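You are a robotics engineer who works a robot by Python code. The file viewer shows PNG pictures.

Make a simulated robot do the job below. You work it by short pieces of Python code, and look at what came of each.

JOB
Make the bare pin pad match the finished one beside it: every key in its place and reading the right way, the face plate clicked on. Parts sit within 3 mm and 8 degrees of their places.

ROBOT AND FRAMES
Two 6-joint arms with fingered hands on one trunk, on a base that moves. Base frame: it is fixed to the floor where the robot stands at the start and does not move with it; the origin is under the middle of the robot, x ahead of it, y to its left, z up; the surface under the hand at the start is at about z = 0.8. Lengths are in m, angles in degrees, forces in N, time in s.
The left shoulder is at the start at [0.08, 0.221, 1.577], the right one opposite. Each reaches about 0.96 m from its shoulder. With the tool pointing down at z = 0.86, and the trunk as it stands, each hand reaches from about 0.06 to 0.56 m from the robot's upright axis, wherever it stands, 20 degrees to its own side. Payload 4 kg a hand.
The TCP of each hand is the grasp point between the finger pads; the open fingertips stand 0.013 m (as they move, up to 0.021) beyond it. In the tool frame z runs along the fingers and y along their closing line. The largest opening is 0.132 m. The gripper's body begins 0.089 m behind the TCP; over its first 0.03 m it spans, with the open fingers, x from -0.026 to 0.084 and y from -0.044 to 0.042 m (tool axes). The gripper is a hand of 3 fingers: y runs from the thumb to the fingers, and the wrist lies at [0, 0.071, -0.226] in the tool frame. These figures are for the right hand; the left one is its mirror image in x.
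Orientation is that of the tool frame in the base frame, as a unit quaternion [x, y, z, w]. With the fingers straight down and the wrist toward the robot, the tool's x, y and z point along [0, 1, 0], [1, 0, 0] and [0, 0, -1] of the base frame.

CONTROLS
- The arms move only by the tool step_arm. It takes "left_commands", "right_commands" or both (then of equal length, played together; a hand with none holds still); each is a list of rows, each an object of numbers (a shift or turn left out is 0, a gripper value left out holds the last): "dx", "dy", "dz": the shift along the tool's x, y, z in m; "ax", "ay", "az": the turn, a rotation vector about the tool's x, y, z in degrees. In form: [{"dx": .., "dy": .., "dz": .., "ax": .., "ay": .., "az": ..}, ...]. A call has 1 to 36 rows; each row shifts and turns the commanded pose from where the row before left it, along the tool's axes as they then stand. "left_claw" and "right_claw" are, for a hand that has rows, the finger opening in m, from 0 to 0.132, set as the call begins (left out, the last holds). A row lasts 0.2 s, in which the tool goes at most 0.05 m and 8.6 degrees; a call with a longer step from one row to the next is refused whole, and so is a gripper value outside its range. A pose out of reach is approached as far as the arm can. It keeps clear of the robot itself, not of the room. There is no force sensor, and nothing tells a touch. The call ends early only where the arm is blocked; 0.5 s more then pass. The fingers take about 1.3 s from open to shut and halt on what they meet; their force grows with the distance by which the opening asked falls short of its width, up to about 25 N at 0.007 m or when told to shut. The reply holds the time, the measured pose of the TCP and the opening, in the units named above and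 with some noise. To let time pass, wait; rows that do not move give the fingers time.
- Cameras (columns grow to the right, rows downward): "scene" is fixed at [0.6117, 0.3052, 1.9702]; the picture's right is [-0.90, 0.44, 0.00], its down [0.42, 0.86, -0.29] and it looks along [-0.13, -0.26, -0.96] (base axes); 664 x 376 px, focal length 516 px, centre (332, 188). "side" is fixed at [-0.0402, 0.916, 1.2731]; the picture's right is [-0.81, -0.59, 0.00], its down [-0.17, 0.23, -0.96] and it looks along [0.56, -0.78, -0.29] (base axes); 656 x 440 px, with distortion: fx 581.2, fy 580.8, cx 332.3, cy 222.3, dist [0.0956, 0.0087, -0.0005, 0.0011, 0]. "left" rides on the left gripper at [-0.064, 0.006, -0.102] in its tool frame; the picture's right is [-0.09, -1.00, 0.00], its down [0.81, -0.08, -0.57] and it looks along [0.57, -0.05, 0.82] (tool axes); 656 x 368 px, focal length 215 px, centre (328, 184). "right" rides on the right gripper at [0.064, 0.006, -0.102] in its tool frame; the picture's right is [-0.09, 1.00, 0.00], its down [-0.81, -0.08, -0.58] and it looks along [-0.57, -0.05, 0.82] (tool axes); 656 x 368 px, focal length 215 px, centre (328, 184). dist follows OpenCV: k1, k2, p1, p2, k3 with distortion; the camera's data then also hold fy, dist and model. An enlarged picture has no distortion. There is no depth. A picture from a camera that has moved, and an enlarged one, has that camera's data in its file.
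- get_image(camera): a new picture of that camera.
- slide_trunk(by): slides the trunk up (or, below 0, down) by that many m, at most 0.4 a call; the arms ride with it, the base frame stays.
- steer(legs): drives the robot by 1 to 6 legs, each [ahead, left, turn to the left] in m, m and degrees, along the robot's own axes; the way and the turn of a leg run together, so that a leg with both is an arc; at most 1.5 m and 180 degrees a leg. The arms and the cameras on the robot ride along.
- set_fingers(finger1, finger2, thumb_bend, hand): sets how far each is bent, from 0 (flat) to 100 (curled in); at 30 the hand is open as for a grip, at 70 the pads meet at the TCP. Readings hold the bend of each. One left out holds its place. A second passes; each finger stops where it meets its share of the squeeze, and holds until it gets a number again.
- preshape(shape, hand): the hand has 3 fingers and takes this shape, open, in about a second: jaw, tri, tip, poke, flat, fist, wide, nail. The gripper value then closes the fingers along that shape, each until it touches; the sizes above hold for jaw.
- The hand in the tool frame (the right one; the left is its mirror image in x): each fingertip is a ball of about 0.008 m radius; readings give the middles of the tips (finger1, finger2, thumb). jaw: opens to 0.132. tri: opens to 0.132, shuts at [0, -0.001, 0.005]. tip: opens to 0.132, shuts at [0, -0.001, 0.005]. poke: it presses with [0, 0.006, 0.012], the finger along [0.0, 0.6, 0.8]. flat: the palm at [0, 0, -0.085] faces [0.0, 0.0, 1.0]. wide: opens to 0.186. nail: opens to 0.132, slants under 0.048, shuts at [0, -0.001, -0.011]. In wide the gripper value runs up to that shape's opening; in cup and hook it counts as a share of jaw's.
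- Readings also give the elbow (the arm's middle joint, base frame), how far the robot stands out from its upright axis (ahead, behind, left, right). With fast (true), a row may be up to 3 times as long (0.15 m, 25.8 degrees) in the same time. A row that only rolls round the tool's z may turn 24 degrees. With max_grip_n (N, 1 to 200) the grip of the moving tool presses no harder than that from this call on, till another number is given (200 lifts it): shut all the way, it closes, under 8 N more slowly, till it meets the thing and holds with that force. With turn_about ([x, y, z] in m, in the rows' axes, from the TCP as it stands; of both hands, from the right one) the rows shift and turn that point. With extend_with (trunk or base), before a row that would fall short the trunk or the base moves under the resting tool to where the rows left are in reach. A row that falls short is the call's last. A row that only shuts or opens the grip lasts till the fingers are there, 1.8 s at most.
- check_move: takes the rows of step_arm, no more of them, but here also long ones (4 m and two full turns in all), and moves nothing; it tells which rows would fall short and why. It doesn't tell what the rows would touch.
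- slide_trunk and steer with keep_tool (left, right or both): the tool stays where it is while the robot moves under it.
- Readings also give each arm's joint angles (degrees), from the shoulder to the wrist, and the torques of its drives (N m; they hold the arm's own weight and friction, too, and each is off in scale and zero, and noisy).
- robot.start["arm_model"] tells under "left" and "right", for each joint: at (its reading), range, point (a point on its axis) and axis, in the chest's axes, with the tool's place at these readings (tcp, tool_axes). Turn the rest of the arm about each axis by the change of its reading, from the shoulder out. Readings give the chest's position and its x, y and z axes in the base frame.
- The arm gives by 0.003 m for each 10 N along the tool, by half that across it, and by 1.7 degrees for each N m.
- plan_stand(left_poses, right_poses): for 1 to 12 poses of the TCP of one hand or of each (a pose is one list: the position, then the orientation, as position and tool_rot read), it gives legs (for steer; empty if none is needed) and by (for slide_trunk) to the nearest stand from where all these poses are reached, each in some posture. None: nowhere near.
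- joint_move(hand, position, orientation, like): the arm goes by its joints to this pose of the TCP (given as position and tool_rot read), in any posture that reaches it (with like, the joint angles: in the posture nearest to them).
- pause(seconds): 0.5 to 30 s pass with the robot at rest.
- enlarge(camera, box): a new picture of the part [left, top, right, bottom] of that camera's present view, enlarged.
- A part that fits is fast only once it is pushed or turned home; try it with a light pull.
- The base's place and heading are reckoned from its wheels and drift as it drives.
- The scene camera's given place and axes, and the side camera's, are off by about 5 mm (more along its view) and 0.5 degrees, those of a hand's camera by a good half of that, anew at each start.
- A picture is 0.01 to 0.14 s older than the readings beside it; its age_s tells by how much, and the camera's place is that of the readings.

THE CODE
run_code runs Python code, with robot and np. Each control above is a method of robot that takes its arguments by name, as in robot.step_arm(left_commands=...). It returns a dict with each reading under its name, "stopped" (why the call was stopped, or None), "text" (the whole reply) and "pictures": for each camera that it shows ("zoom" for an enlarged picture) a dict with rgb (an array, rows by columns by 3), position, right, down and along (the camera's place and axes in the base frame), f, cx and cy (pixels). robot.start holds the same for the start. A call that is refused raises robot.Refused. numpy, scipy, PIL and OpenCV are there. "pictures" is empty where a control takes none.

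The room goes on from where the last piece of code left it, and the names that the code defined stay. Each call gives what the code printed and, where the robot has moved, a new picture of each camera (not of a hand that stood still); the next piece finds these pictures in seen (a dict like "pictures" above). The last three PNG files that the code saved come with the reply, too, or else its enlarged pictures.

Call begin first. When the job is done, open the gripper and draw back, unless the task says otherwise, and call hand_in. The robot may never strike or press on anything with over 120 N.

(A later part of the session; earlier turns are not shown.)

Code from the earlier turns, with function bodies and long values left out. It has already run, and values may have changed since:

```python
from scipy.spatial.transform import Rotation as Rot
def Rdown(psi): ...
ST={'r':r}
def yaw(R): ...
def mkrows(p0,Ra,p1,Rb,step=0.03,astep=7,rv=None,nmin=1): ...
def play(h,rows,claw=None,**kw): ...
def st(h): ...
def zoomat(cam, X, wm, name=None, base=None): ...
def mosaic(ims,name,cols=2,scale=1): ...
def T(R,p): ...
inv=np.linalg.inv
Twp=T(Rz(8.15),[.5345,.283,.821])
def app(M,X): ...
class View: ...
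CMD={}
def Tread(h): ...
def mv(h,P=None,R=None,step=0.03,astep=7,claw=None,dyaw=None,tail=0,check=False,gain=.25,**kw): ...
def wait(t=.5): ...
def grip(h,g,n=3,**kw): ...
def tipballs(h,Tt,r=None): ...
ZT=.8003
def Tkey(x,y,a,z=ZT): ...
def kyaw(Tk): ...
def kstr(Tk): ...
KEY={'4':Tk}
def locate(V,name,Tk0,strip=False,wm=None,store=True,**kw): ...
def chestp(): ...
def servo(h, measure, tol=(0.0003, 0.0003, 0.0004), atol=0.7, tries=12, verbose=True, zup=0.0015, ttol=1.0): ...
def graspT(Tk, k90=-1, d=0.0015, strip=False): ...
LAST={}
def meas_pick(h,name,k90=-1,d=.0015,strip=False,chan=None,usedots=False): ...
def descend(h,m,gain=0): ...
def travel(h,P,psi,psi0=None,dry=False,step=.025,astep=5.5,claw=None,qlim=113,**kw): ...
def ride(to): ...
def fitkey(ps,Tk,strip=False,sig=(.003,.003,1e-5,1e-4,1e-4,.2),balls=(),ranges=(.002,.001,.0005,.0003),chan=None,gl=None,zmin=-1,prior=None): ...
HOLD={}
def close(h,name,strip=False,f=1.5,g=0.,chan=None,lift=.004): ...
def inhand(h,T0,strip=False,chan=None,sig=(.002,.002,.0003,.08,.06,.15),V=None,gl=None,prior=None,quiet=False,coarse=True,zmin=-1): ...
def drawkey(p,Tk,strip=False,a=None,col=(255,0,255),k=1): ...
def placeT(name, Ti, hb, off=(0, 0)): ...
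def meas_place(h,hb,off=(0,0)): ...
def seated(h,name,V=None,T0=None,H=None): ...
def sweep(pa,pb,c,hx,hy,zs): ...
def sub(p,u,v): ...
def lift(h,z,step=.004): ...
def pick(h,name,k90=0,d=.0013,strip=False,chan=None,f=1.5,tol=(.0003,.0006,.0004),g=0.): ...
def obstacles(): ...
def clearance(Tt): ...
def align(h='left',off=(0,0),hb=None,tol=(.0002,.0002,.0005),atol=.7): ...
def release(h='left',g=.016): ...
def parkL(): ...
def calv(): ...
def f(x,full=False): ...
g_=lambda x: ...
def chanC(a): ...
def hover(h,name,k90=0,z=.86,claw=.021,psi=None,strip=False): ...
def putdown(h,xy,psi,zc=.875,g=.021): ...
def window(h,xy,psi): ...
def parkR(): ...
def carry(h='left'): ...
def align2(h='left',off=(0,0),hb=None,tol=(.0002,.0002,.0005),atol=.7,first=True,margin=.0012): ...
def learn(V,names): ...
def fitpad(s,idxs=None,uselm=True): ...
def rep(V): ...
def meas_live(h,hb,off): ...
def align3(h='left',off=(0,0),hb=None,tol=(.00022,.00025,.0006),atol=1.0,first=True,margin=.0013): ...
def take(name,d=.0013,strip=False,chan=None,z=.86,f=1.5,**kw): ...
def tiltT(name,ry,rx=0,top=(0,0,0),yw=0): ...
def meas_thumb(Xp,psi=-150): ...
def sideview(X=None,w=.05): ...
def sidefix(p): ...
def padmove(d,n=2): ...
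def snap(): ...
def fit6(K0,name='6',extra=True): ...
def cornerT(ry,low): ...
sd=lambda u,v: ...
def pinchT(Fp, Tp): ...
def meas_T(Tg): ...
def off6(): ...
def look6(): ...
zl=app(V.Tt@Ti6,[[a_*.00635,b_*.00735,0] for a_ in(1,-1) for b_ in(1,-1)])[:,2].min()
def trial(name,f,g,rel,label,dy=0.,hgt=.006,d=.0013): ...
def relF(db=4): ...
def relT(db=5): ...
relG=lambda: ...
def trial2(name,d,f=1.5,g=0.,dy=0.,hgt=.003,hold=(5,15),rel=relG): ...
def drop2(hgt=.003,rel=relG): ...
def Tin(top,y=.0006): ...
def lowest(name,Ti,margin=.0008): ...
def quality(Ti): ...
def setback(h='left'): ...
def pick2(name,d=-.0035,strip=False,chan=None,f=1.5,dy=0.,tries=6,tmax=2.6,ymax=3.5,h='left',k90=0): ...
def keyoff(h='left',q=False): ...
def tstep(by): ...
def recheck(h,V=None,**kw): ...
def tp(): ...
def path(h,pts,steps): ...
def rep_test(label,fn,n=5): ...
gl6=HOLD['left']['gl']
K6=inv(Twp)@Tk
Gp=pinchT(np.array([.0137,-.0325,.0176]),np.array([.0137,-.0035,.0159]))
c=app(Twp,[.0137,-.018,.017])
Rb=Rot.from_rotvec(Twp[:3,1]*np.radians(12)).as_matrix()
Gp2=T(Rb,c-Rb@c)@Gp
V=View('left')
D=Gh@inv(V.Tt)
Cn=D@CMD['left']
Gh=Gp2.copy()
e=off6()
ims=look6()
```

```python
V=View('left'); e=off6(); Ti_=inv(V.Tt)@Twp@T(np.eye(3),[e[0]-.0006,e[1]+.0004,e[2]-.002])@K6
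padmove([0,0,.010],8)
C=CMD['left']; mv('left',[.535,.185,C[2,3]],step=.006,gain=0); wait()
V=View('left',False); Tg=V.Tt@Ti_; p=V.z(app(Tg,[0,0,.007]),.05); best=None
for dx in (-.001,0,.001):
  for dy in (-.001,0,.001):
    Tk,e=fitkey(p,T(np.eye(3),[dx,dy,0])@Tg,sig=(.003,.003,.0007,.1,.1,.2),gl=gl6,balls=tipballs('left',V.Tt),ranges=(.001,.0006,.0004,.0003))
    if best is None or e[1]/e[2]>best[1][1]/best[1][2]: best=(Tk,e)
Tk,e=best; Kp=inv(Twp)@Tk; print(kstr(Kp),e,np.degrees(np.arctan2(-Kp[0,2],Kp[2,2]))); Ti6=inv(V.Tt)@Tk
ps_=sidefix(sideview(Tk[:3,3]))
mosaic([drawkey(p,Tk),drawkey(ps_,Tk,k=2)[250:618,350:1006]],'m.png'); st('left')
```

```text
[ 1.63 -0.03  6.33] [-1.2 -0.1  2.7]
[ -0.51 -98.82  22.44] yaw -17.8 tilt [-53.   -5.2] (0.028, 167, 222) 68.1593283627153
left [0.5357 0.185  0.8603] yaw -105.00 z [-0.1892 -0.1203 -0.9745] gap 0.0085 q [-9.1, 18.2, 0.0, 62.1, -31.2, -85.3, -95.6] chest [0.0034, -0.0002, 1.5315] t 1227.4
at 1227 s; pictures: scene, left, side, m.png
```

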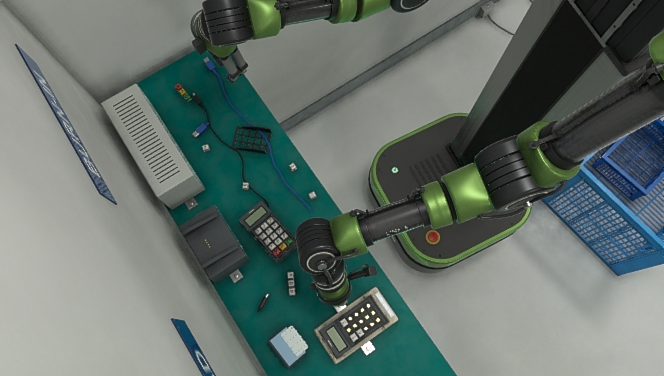

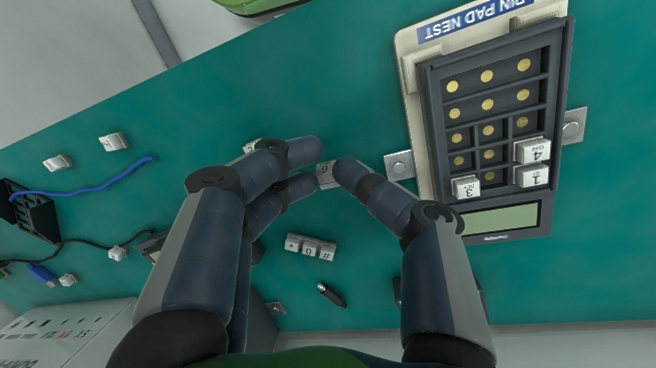

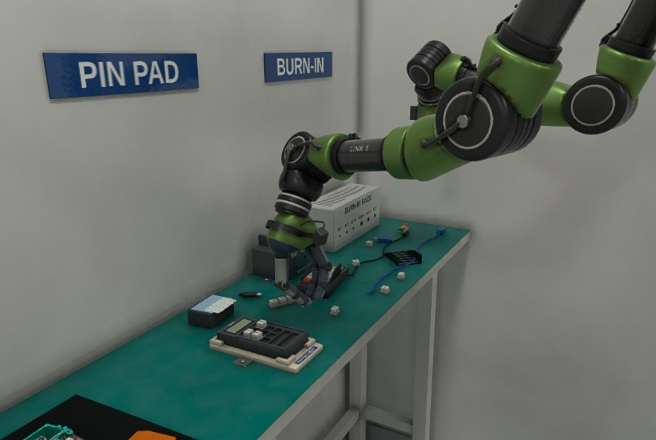

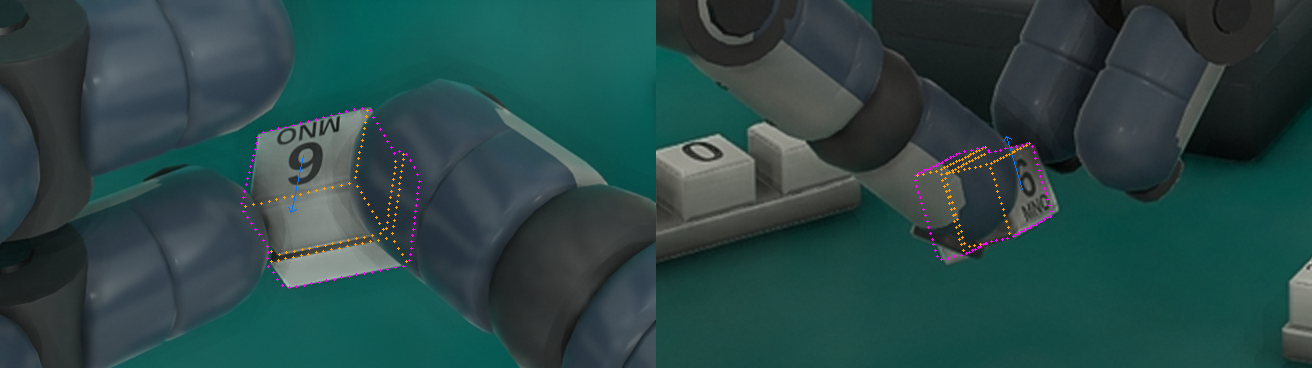

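```python
C=CMD['left']; Tk=C@Ti6; ax=np.cross(Tk[:3,2],[0,0,1.]); ax/=np.linalg.norm(ax); print(ax)
c=app(Tk,[0,0,.007]); Rb=Rot.from_rotvec(ax*np.radians(40)).as_matrix(); Cn=T(Rb,c-Rb@c)@C; Cn[:3,3]+=[-.01,0,-.015]
print('wrist',app(Cn,[0,.071,-.226]),'body',app(Cn,np.array([[.026,-.044,-.089],[.026,.042,-.089],[.028,.082,-.05],[.028,-.084,-.05]])))
corn=[[a_*.00635,b_*.00735,0] for a_ in(1,-1) for b_ in(1,-1)]
print(app(Cn@Ti6,corn))
print(robot.check_move(left_commands=mkrows(C[:3,3],C[:3,:3],Cn[:3,3],Cn[:3,:3],.005,3))['text'])
Cz=Cn.copy(); Cz[2,3]-=app(Cn@Ti6,corn)[:,2].min()-ZT
print(robot.check_move(left_commands=mkrows(C[:3,3],C[:3,:3],Cz[:3,3],Cz[:3,:3],.005,3))['text'])
ps=robot.get_image(camera='side')['pictures']['side']
```

```text
[-0.2379  0.9713  0.    ]
wrist [0.7017 0.1821 1.0155] body [[0.6211 0.2411 0.8649]
 [0.6175 0.1637 0.9021]
 [0.5879 0.1168 0.8943]
 [0.5948 0.2663 0.8225]]
[[0.5388 0.1915 0.8297]
 [0.5403 0.1769 0.8286]
 [0.5276 0.1908 0.8237]
 [0.5291 0.1762 0.8226]]
every row is in reach
left fingertips at the last pose, as now bent (base frame): [[0.524, 0.182, 0.855], [0.539, 0.172, 0.839], [0.533, 0.198, 0.837]]
left hand would fall short: row 7 (row 7: the arm is stretched; short by 0.004 m and 3.0 degrees; the last pose is in reach with the trunk moved by -0.2 m; with extend_with the robot looks for a place from which the rows are in reach)
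left fingertips at the last pose, as now bent (base frame): [[0.524, 0.182, 0.833], [0.539, 0.172, 0.817], [0.533, 0.198, 0.815]]
at 1227 s; pictures: scene, side
```

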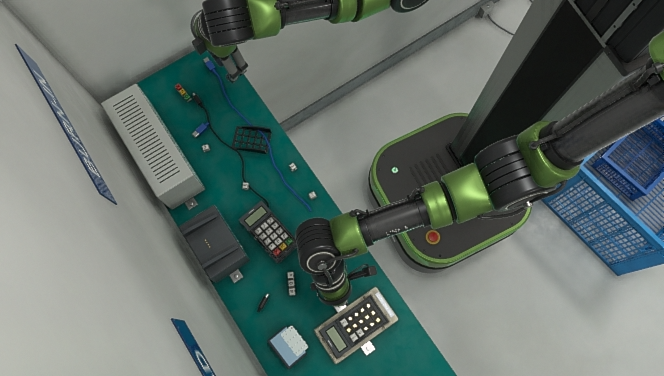

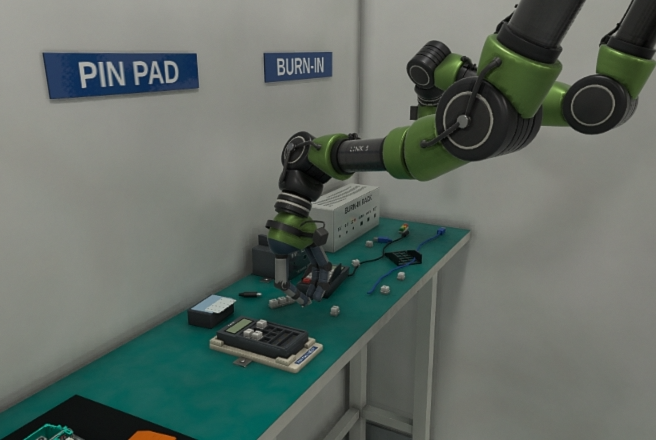

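```python
mv('left',C[:3,3]+[-.01,-.022,0],step=.006,gain=0)
C=CMD['left']; Tk=C@Ti6; c=app(Tk,[0,0,.007]); Cn=T(Rb,c-Rb@c)@C; Cn[:3,3]+=[0,0,-.008]
mv('left',Cn[:3,3],Cn[:3,:3],step=.005,astep=2.5,gain=0,check=True); wait()
ride(chestp()[2]-.018); wait()
V=View('left',False); Tk=V.Tt@Ti6; p=V.z(app(Tk,[0,0,.007]),.05); ps_=sidefix(sideview(Tk[:3,3]))
print(kstr(Tk),np.round(app(Tk,corn),4),app(V.Tt,np.array(ST['r']['left_fingertips'])))
mosaic([drawkey(p,Tk),drawkey(ps_,Tk,k=2)[250:618,350:1006]],'m.png')
```

```text
OFF [-10.9835  -2.9432   7.281 ] 18.072220769670395 None
Traceback (most recent call last):
  File "code125", line 3, in <module>
    mv('left',Cn[:3,3],Cn[:3,:3],step=.005,astep=2.5,gain=0,check=True); wait()
    ~~^^^^^^^^^^^^^^^^^^^^^^^^^^^^^^^^^^^^^^^^^^^^^^^^^^^^^^^^^^^^^^^^^
  File "code20", line 18, in mv
    raise Exception('move off: '+r['text'])
Exception: move off: clock: 1232.7
left_position: [0.5244, 0.1626, 0.8612]
left_tool_rot: [0.947, -0.124, -0.259, 0.144]
left_finger_gap: 0.0085
left_shape: tip
left_bend: [69.0, 68.0, 67.0]
left_fingertips: [[-0.0124, 0.0108, 0.0047], [0.0116, 0.0109, 0.005], [0.0, -0.012, 0.0047]]
left_joint angles: [-7.8, 43.6, 0.0, 14.1, -23.5, -81.1, -98.2]
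left_joint torques: [0.15, 19.86, -0.21, 4.3, -0.11, -0.46, -0.02]
left_elbow: [0.361, 0.1824, 1.2881]
right_position: [0.5602, -0.2994, 1.0096]
right_tool_rot: [-0.173, 0.985, 0.004, 0.0]
right_finger_gap: 0.02
right_shape: tip
right_bend: [64.0, 64.0, 64.0]
right_fingertips: [[0.0122, 0.0174, 0.0048], [-0.0128, 0.019, 0.0044], [-0.0002, -0.0187, 0.0036]]
right_joint angles: [1.8, 11.9, 0.0, 95.0, -36.3, -89.8, -117.0]
right_joint torques: [-1.49, 16.06, 1.68, 9.57, -0.28, 0.49, -0.06]
right_elbow: [0.1944, -0.2233, 1.1746]
left joints allow a turn about the tool's z of: [70.0, 0.0]
trunk travel left (down, up): [-0.786, 0.054]
robot x, y, heading: [-0.0007, 0.0, -0.0]
stands out: [0.692, 0.29, 0.301, 0.362]
chest position: [0.0054, -0.0001, 1.5331]
chest axes: [[1.0, 0.0, -0.003], [0.0, 1.0, 0.0003], [0.003, -0.0003, 1.0]]
at 1233 s; pictures: scene, left, side
```

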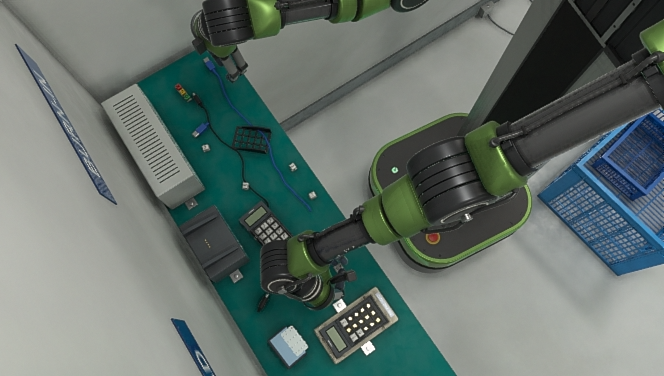

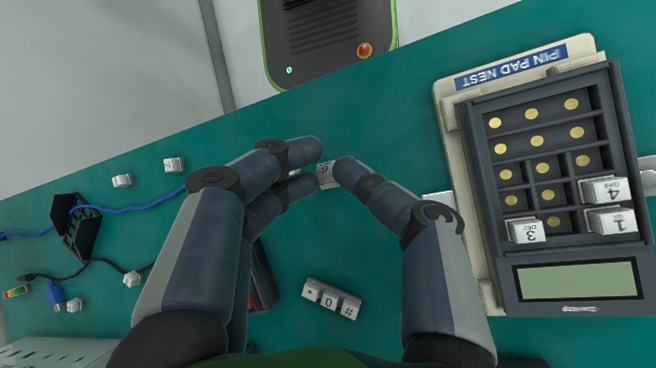

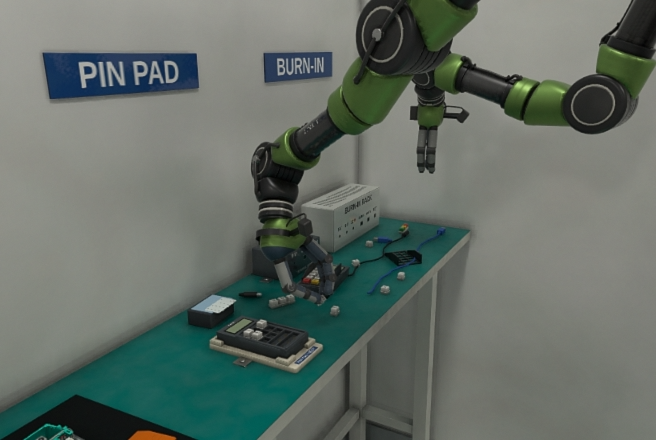

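```python
C=CMD['left']; mv('left',C[:3,3]+[0,0,.09],step=.008,gain=0,check=True); ride(chestp()[2]-.09); wait(); st('left')
C=CMD['left']; mv('left',Cn[:3,3],Cn[:3,:3],step=.005,astep=2.5,gain=0,check=True); wait(); st('left')
V=View('left',False); zl=app(V.Tt@Ti6,corn)[:,2].min(); print(zl)
mv('left',CMD['left'][:3,3]+[0,0,ZT+.008-zl],step=.004,gain=0,check=True); wait()
V=View('left',False); Tk=V.Tt@Ti6; p=V.z(app(Tk,[0,0,.007]),.05); ps_=sidefix(sideview(Tk[:3,3]))
print(kstr(Tk),np.round(app(Tk,corn),4),app(V.Tt,np.array(ST['r']['left_fingertips'])))
mosaic([drawkey(p,Tk),drawkey(ps_,Tk,k=2)[250:618,350:1006]],'m.png')
```

```text
left [0.5232 0.1655 0.861 ] yaw -99.71 z [-0.526  -0.2072 -0.8248] gap 0.0085 q [-7.7, 29.0, 0.0, 56.9, -24.3, -107.0, -109.7] chest [0.0051, -0.0006, 1.4449] t 1237.8
OFF [-5.8835 -0.2432  3.381 ] 5.989486048759172 None
Traceback (most recent call last):
  File "code126", line 2, in <module>
    C=CMD['left']; mv('left',Cn[:3,3],Cn[:3,:3],step=.005,astep=2.5,gain=0,check=True); wait(); st('left')
                   ~~^^^^^^^^^^^^^^^^^^^^^^^^^^^^^^^^^^^^^^^^^^^^^^^^^^^^^^^^^^^^^^^^^
  File "code20", line 18, in mv
    raise Exception('move off: '+r['text'])
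Exception: move off: clock: 1239.9
left_position: [0.5295, 0.1653, 0.8573]
left_tool_rot: [0.912, -0.115, -0.352, 0.178]
left_finger_gap: 0.0085
left_shape: tip
left_bend: [69.0, 68.0, 67.0]
left_fingertips: [[-0.0124, 0.0108, 0.0047], [0.0116, 0.0109, 0.005], [0.0, -0.012, 0.0047]]
left_joint angles: [-6.2, 52.5, 0.0, 7.6, -20.2, -92.6, -106.7]
left_joint torques: [-0.27, 22.02, -0.16, 4.52, -0.2, -0.65, -0.02]
left_elbow: [0.3994, 0.1871, 1.248]
left hand out of reach, approached as far as the arm can: row 7 (row 7: the arm is stretched; short by 0.003 m and 2.0 degrees)
right_position: [0.5603, -0.3009, 0.9211]
right_tool_rot: [-0.173, 0.985, 0.004, 0.0]
right_finger_gap: 0.02
right_shape: tip
right_bend: [64.0, 64.0, 64.0]
right_fingertips: [[0.0122, 0.0174, 0.0048], [-0.0128, 0.019, 0.0044], [-0.0002, -0.0187, 0.0036]]
right_joint angles: [1.8, 11.9, 0.0, 95.0, -36.3, -89.8, -117.0]
right_joint torques: [-1.46, 15.45, 1.16, 9.51, -0.27, 0.64, -0.01]
right_elbow: [0.1957, -0.222, 1.083]
left joints allow a turn about the tool's z of: [0.0, 0.0]
trunk travel left (down, up): [-0.696, 0.144]
robot x, y, heading: [-0.0007, 0.0, -0.0]
stands out: [0.74, 0.29, 0.299, 0.362]
chest position: [0.0047, -0.0004, 1.4435]
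chest axes: [[1.0, 0.0, -0.0032], [0.0, 1.0, 0.0002], [0.0032, -0.0002, 1.0]]
at 1240 s; pictures: scene, right, left, side
```

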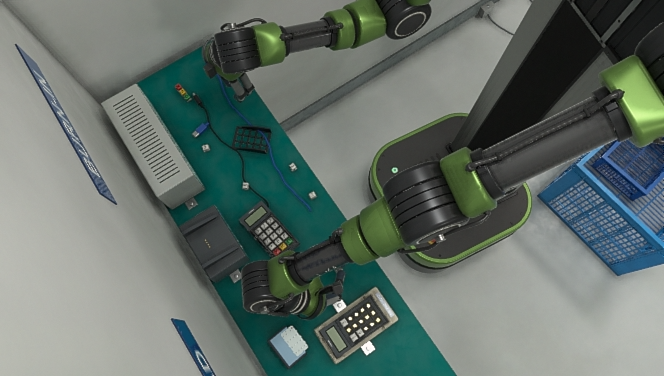

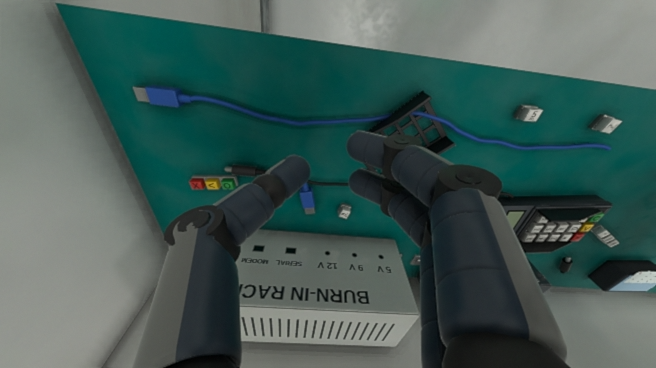

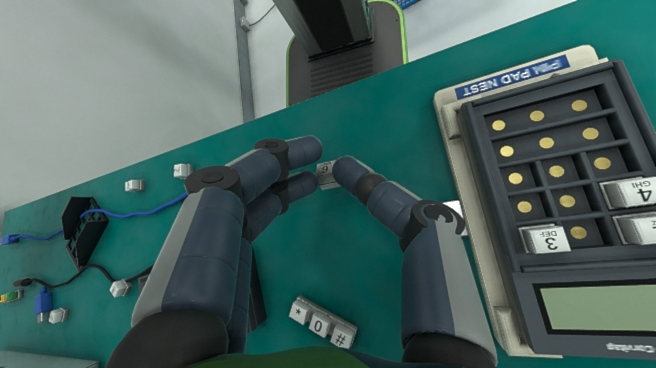

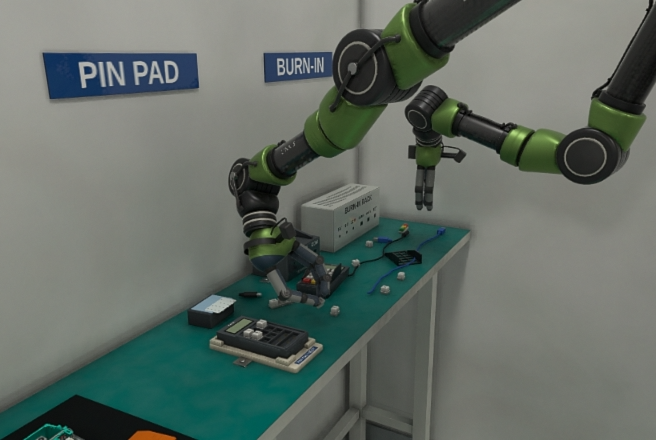

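```python
C=CMD['left']; mv('left',C[:3,3]+[-.012,0,.02],step=.005,gain=0); ride(chestp()[2]-.02); wait(); st('left')
try: mv('left',Cn[:3,3]+[-.018,0,0],Cn[:3,:3],step=.005,astep=2.5,gain=0); wait()
except Exception as ex: print(str(ex)[:60])
st('left'); V=View('left',False); zl=app(V.Tt@Ti6,corn)[:,2].min(); print(zl)
ride(chestp()[2]+ZT+.007-zl); wait()
V=View('left',False); Tk=V.Tt@Ti6; p=V.z(app(Tk,[0,0,.007]),.05); ps_=sidefix(sideview(Tk[:3,3]))
print(kstr(Tk),np.degrees(np.arccos(Tk[2,2])),np.round(app(Tk,corn),4),app(V.Tt,np.array(ST['r']['left_fingertips'])))
mosaic([drawkey(p,Tk),drawkey(ps_,Tk,k=2)[250:618,350:1006]],'m.png')
```

```text
left [0.5176 0.1645 0.8563] yaw -95.17 z [-0.681  -0.2465 -0.6895] gap 0.0085 q [-6.4, 37.3, 0.0, 41.2, -21.5, -109.9, -113.2] chest [0.0039, -0.0002, 1.424] t 1243.1
left [0.5191 0.1665 0.8527] yaw -93.15 z [-0.7403 -0.2575 -0.6211] gap 0.0085 q [-5.7, 49.7, 0.0, 14.3, -19.4, -100.5, -110.9] chest [0.0054, -0.0006, 1.4228] t 1244.9
0.8292090884728467
[517.28 162.1  810.8 ] yaw 3.6 tilt [-27.1  -6.4] 29.105808019111155 [[0.5221 0.1697 0.8144]
 [0.5236 0.1552 0.8133]
 [0.511  0.169  0.8083]
 [0.5125 0.1545 0.8072]] [[0.5061 0.1592 0.8414]
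 [0.5219 0.1506 0.8256]
 [0.5155 0.1754 0.8235]]
at 1246 s; pictures: scene, right, left, side, m.png
```

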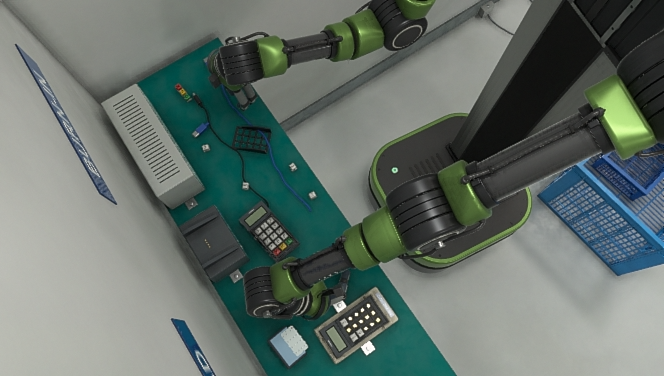

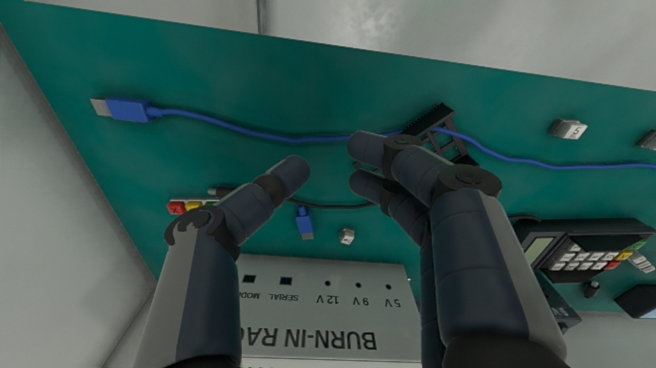

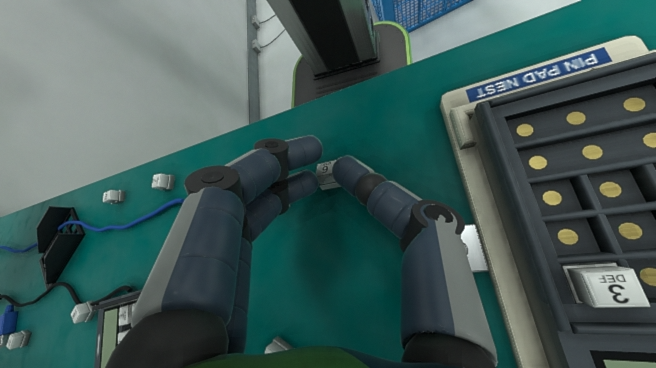

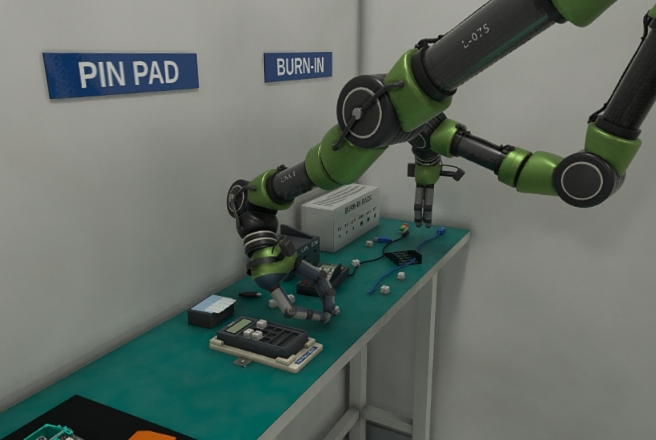

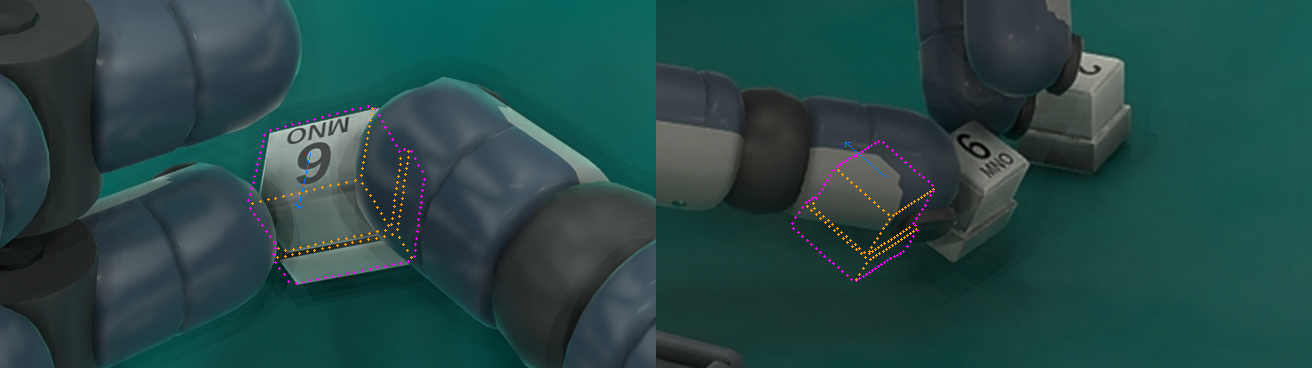

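```python
tstep(-.0062); V=View('left',False); print(app(V.Tt@Ti6,corn)[:,2].min())
ps1,_=zoomat('side',[.517,.162,.808],.08)
grip('left',.020,4); wait(); ride(chestp()[2]+.04); wait()
ps2,_=zoomat('side',[.517,.162,.808],.08); mosaic([ps1['rgb'],ps2['rgb']],'m.png')
```

```text
0.8002647657720052
at 1252 s; pictures: scene, right, left, side, m.png
```

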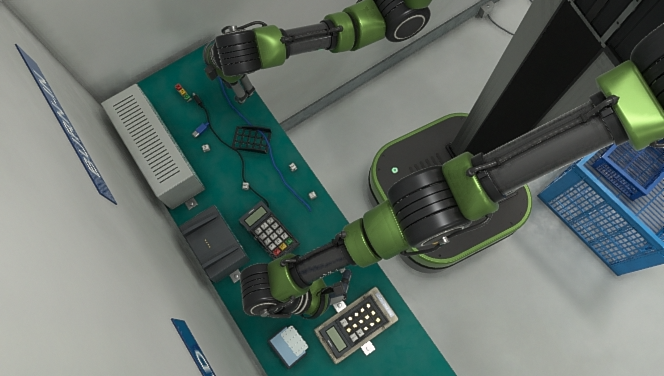

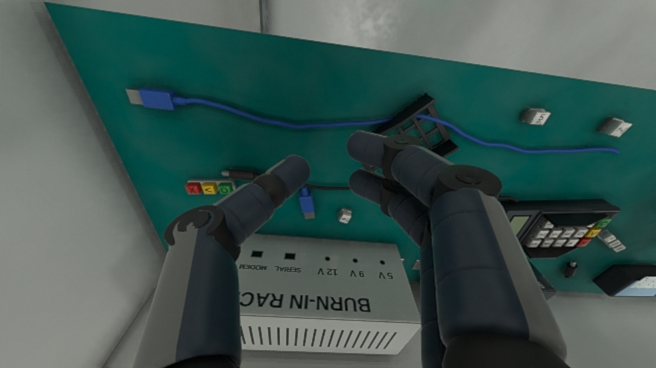

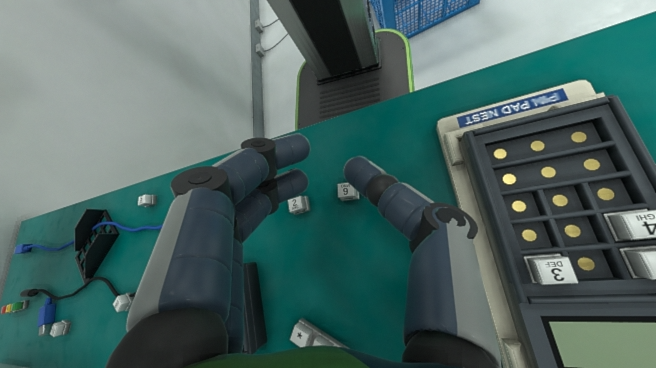

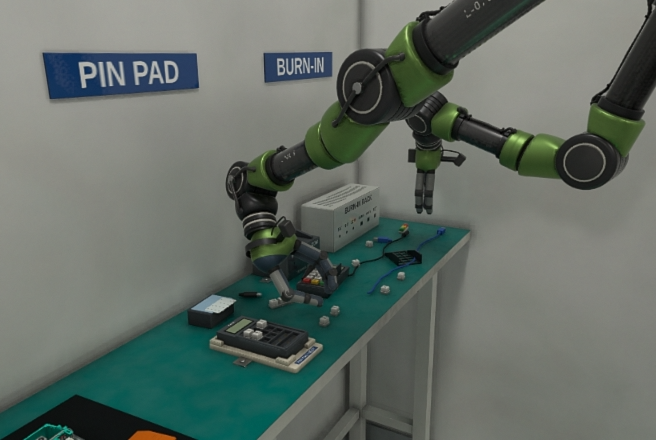

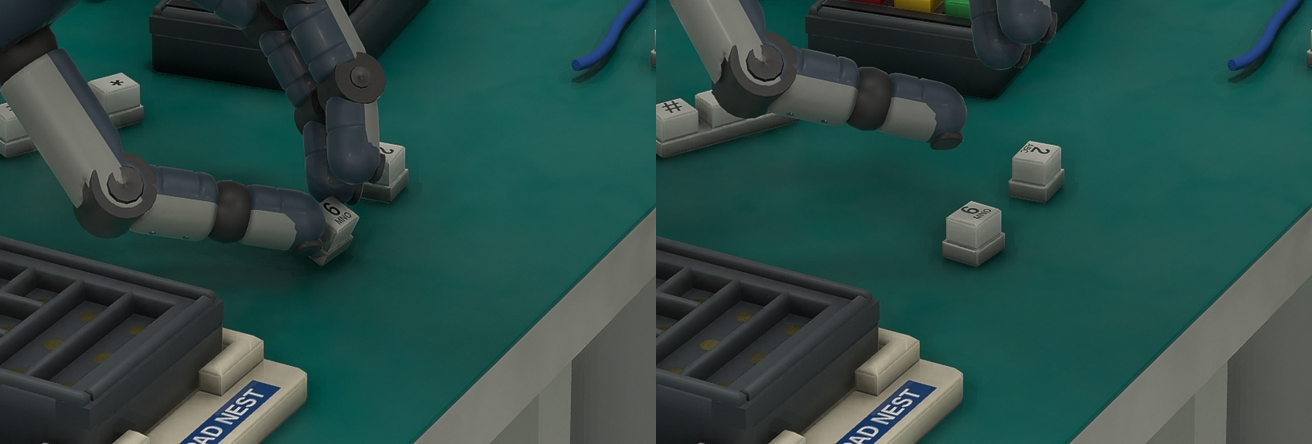

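```python
V=View('left',False); Tk,a=locate(V,'6',Tkey(.517,.162,4),ranges=(.004,.002,.001,.0005,.0003))
ride(1.46); C=CMD['left']; mv('left',[.517,.162,.885],Rdown(-95),step=.01,astep=5,gain=0); st('left')
print(window('left',KEY['6'][:2,3],5),chestp())
ride(1.53); travel('left',[.517,.162,.875],-55,claw=.02); G=graspT(KEY['6'],0); lift('left',.845,.01); travel('left',np.r_[G[:2,3],.832],yaw(G[:3,:3])); wait(); st('left')
```

```text
6 [518.27 161.53 800.3 ] yaw 3.2 tilt [ 0. -0.] (0.015, 138, 138)
left [0.5151 0.1609 0.8867] yaw -94.93 z [ 0.0022  0.0039 -1.    ] gap 0.0203 q [-16.9, 9.9, 0.0, 89.2, -40.7, -104.4, -86.6] chest [0.0025, 0.0001, 1.4602] t 1255.6
(0.68, 0.72) [0.0025 0.0001 1.4602]
left [0.5173 0.1618 0.8325] yaw 3.08 z [-0.0028 -0.0029 -1.    ] gap 0.0203 q [-6.2, 26.2, 0.0, 44.0, 6.4, -109.6, 9.2] chest [0.0042, -0.0011, 1.5305] t 1263.8
at 1264 s; pictures: scene, right, left, side, 3469_zoom.png
```

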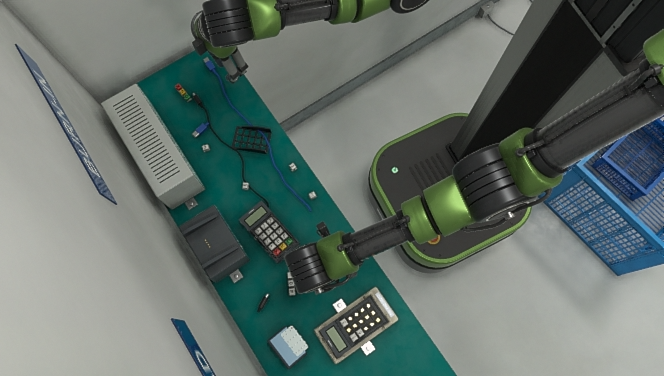

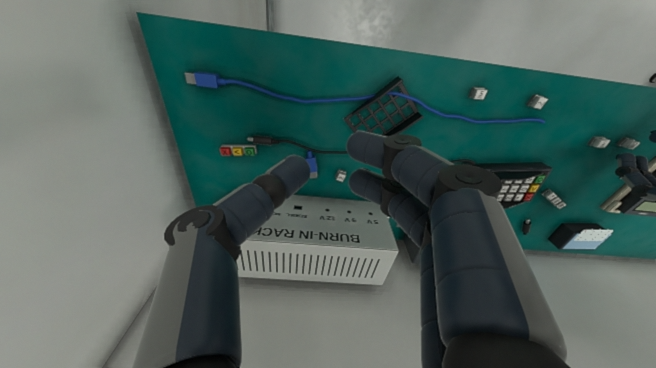

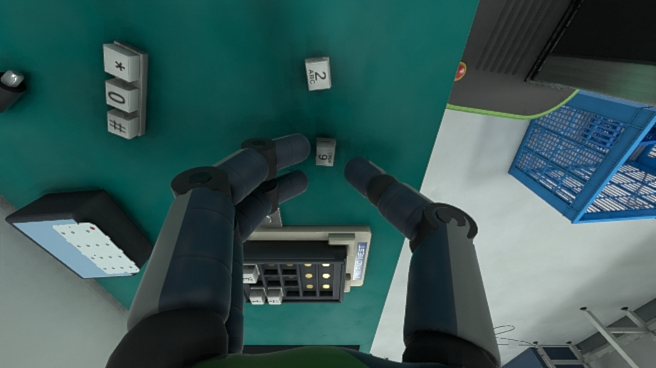

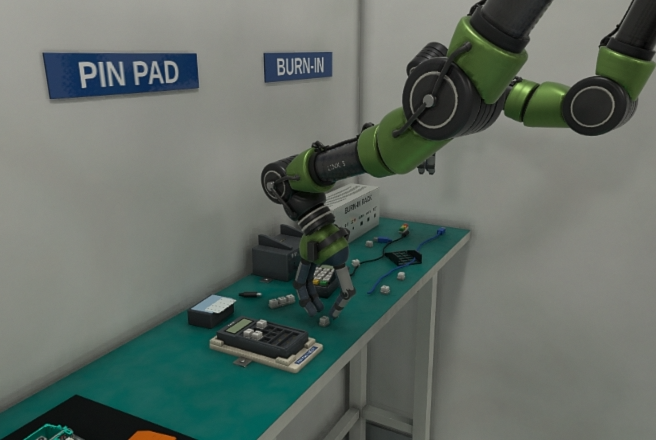

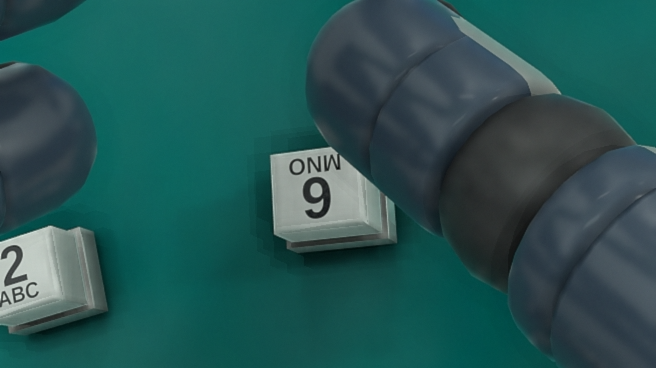

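```python
h='left'
def relk():
    V=View(h,False); out=[]
    p=V.z(app(KEY['6'],[0,0,.007]),.05)
    Tk,e=fitkey(p,V.Tt@RK[0],sig=(.01,.01,.01,1e-4,1e-4,.2),balls=tipballs(h,V.Tt),gl=gl6,ranges=(.002,.001,.0005,.0003)); RK[0]=inv(V.Tt)@Tk
    return -app(RK[0],[0,0,.01])*1000,Tread(h)[:3,3]*1000
V=View(h,False); Tk,a=locate(V,'6',KEY['6']); RK=[inv(V.Tt)@Tk]; x0,r0=relk()
def seq(label,rows,n):
    global x0,r0
    X=[];Y=[]
    for i in range(n):
        play(h,rows); wait(.5); x,r=relk(); X.append(x-x0); Y.append(r-r0); x0,r0=x,r
        for w in rows: CMD[h][:3,3]+=CMD[h][:3,:3]@[w.get('dx',0),w.get('dy',0),w.get('dz',0)]
    print(label); print(np.round(np.array(X).T,2))
seq('dy+.1',[dict(dy=.0001)],8); seq('dy-.2',[dict(dy=-.0002)],6); seq('dx+.2',[dict(dx=.0002)],6); seq('dx-.02 x10',[dict(dx=-.00002)]*10,5); seq('dz-.2',[dict(dz=-.0002)],6)
```

```text
6 [518.17 161.19 800.3 ] yaw 3.3 tilt [-0. -0.] (0.021, 216, 232)
dy+.1
[[-1.15  0.04  0.    0.19  0.    0.7  -0.03 -0.26]
 [ 0.71 -0.02 -0.01  0.33 -0.01 -0.65  0.02  1.24]
 [-0.02  0.05  0.02 -0.14  0.01 -0.05 -0.03 -0.05]]
dy-.2
[[ 0.19  0.53 -0.55  0.01  0.    0.01]
 [-0.61 -0.42 -0.31  0.01  0.    0.01]
 [-0.8  -0.17 -0.04  0.02  0.    0.01]]
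dx+.2
[[-0.69  0.22  0.68  0.02  0.79  0.75]
 [-0.2   0.29 -0.56 -0.05 -0.51 -0.33]
 [ 0.9  -0.05 -0.11  0.07  0.63 -1.03]]
dx-.02 x10
[[-0.03  0.01 -0.01  0.02  0.01]
 [-0.07  0.01 -0.   -0.    0.  ]
 [-0.01  0.   -0.03  0.04  0.01]]
dz-.2
[[-1.16  0.03 -0.   -0.3   0.25 -0.27]
 [ 0.65  0.05 -0.03  1.11 -0.56 -0.16]
 [-0.06  0.03  0.01 -0.09 -0.24 -0.  ]]
at 1300 s; pictures: scene, side, 3599_zoom.png, 3603_zoom.png, 3607_zoom.png
```

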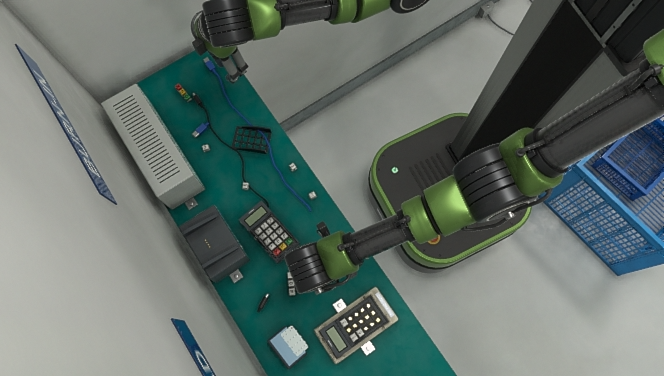

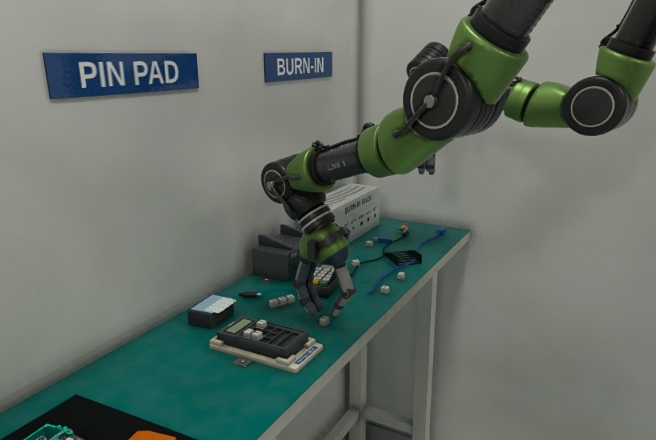

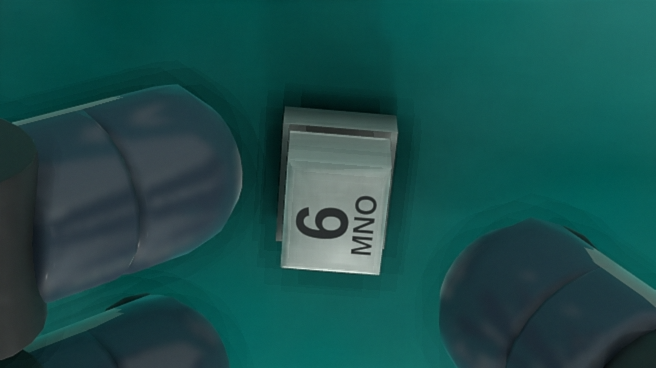

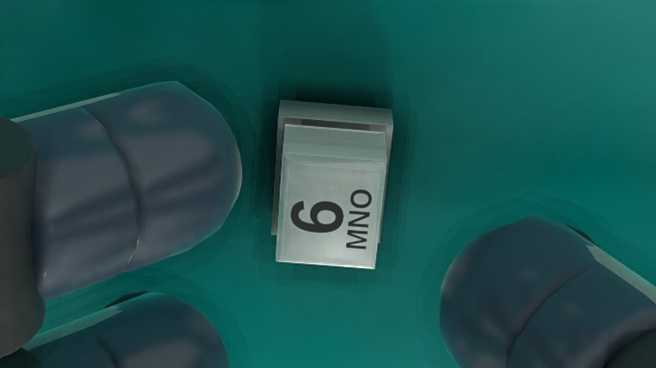

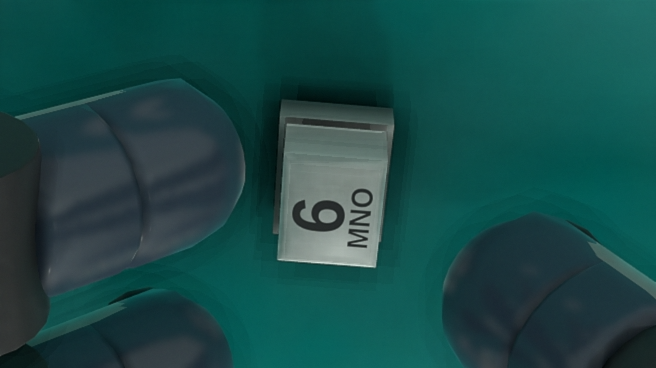

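```python
def drop3(rel=relG):
    h='left'; H=HOLD[h]; name=H['name']; Ti,a=recheck(h,quiet=True); e0=LAST['e']
    rel(); wait()
    V=View(h,False); Tg=V.Tt@Ti; Tg=Tkey(*app(Tg,[0,0,.006])[:2],kyaw(Tg)); Tg[2,3]=(V.Tt@Ti)[2,3]-.0015; p=V.z(app(Tg,[0,0,.007]),.05)
    Tk,e=fitkey(p,Tg,sig=(.004,.004,.004,.002,.002,.3),balls=tipballs(h,V.Tt),gl=H['gl'],ranges=(.002,.001,.0005,.0003)); Tj=inv(V.Tt)@Tk
    KEY[name]=Tkey(*Tk[:2,3],kyaw(Tk))
    print('   => land-held (bottom)',np.round((Tj[:3,3]-Ti[:3,3])*1000,2),'(mid)',np.round((app(Tj,[0,0,.006])-app(Ti,[0,0,.006]))*1000,2),'dyaw %.1f'%(quality(Tj)[0]-quality(Ti)[0]),e0,e)
def pick1(name,d,f=1.5,dy=0.,lf=.002,g=0.):
    m0=meas_pick(h,name,k90=0,d=d)
    def m():
        a,b=m0(); b[:3,3]-=b[:3,1]*dy; return a,b
    descend(h,m); servo(h,m,tol=(.0004,.0004,.0004),tries=25,verbose=False)
    return close(h,name,False,f=f,lift=lf,g=g)
for i in range(5):
    grip(h,.02,3); pick1('6',-.002); drop3()
```

```text
pre: top [-0.08  1.45  6.5 ]
[[-0.0118, 0.0103, 0.0059], [0.0119, 0.0096, 0.0057], [-0.0005, -0.0135, 0.0051]]
in hand: top [0.26 1.34 6.48] bot [ 0.04  0.96 18.77] yaw 5.1 tilt [1.  1.8] (0.029, 110, 243) gap 0.0036
   => land-held (bottom) [-0.21  0.65  2.11] (mid) [-0.33  0.14  2.09] dyaw -8.3 (0.034, 100, 215) (0.007, 355, 358)
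pre: top [-0.03  1.    6.76]
[[-0.0121, 0.0124, 0.0047], [0.0123, 0.0121, 0.0049], [0.0005, -0.012, 0.0035]]
in hand: top [-0.13  0.87  6.89] bot [-0.13  0.3  19.17] yaw -0.3 tilt [-0.   2.7] (0.008, 211, 224) gap 0.0073
   => land-held (bottom) [0.19 0.18 1.79] (mid) [ 0.22 -0.08  1.78] dyaw -0.1 (0.009, 210, 224) (0.01, 354, 357)
pre: top [-0.27  0.87  6.71]
[[-0.012, 0.0096, 0.0064], [0.0119, 0.0093, 0.0059], [0.0005, -0.0128, 0.0043]]
in hand: top [-0.41  0.    6.67] bot [-0.13  0.44 18.95] yaw -5.4 tilt [-1.3 -2. ] (0.006, 201, 204) gap 0.004
   => land-held (bottom) [-0.37  0.34  2.09] (mid) [-0.22  0.58  2.08] dyaw -4.0 (0.006, 199, 202) (0.014, 339, 341)
pre: top [-0.3   1.32  6.97]
[[-0.012, 0.0101, 0.0057], [0.0113, 0.011, 0.0053], [-0.0007, -0.0131, 0.0037]]
in hand: top [0.42 1.61 6.98] bot [ 0.46  1.4  19.28] yaw 0.0 tilt [-0.2  1. ] (0.015, 82, 227) gap 0.0075
   => land-held (bottom) [-0.16  0.13  1.05] (mid) [-0.14 -0.31  1.03] dyaw -1.5 (0.025, 95, 239) (0.009, 355, 357)
pre: top [-0.28  1.14  6.94]
[[-0.0117, 0.0103, 0.0063], [0.0125, 0.0109, 0.0054], [-0.0005, -0.0119, 0.0038]]
in hand: top [0.26 0.38 6.98] bot [ 0.06  1.28 19.24] yaw -2.5 tilt [ 0.9 -4.2] (0.009, 195, 196) gap 0.0048
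   => land-held (bottom) [0.17 0.07 2.23] (mid) [0.06 0.47 2.21] dyaw 3.2 (0.009, 194, 196) (0.008, 326, 354)
at 1376 s; pictures: scene, left, side, 3801_zoom.png, 3803_zoom.png, 3807_zoom.png
```

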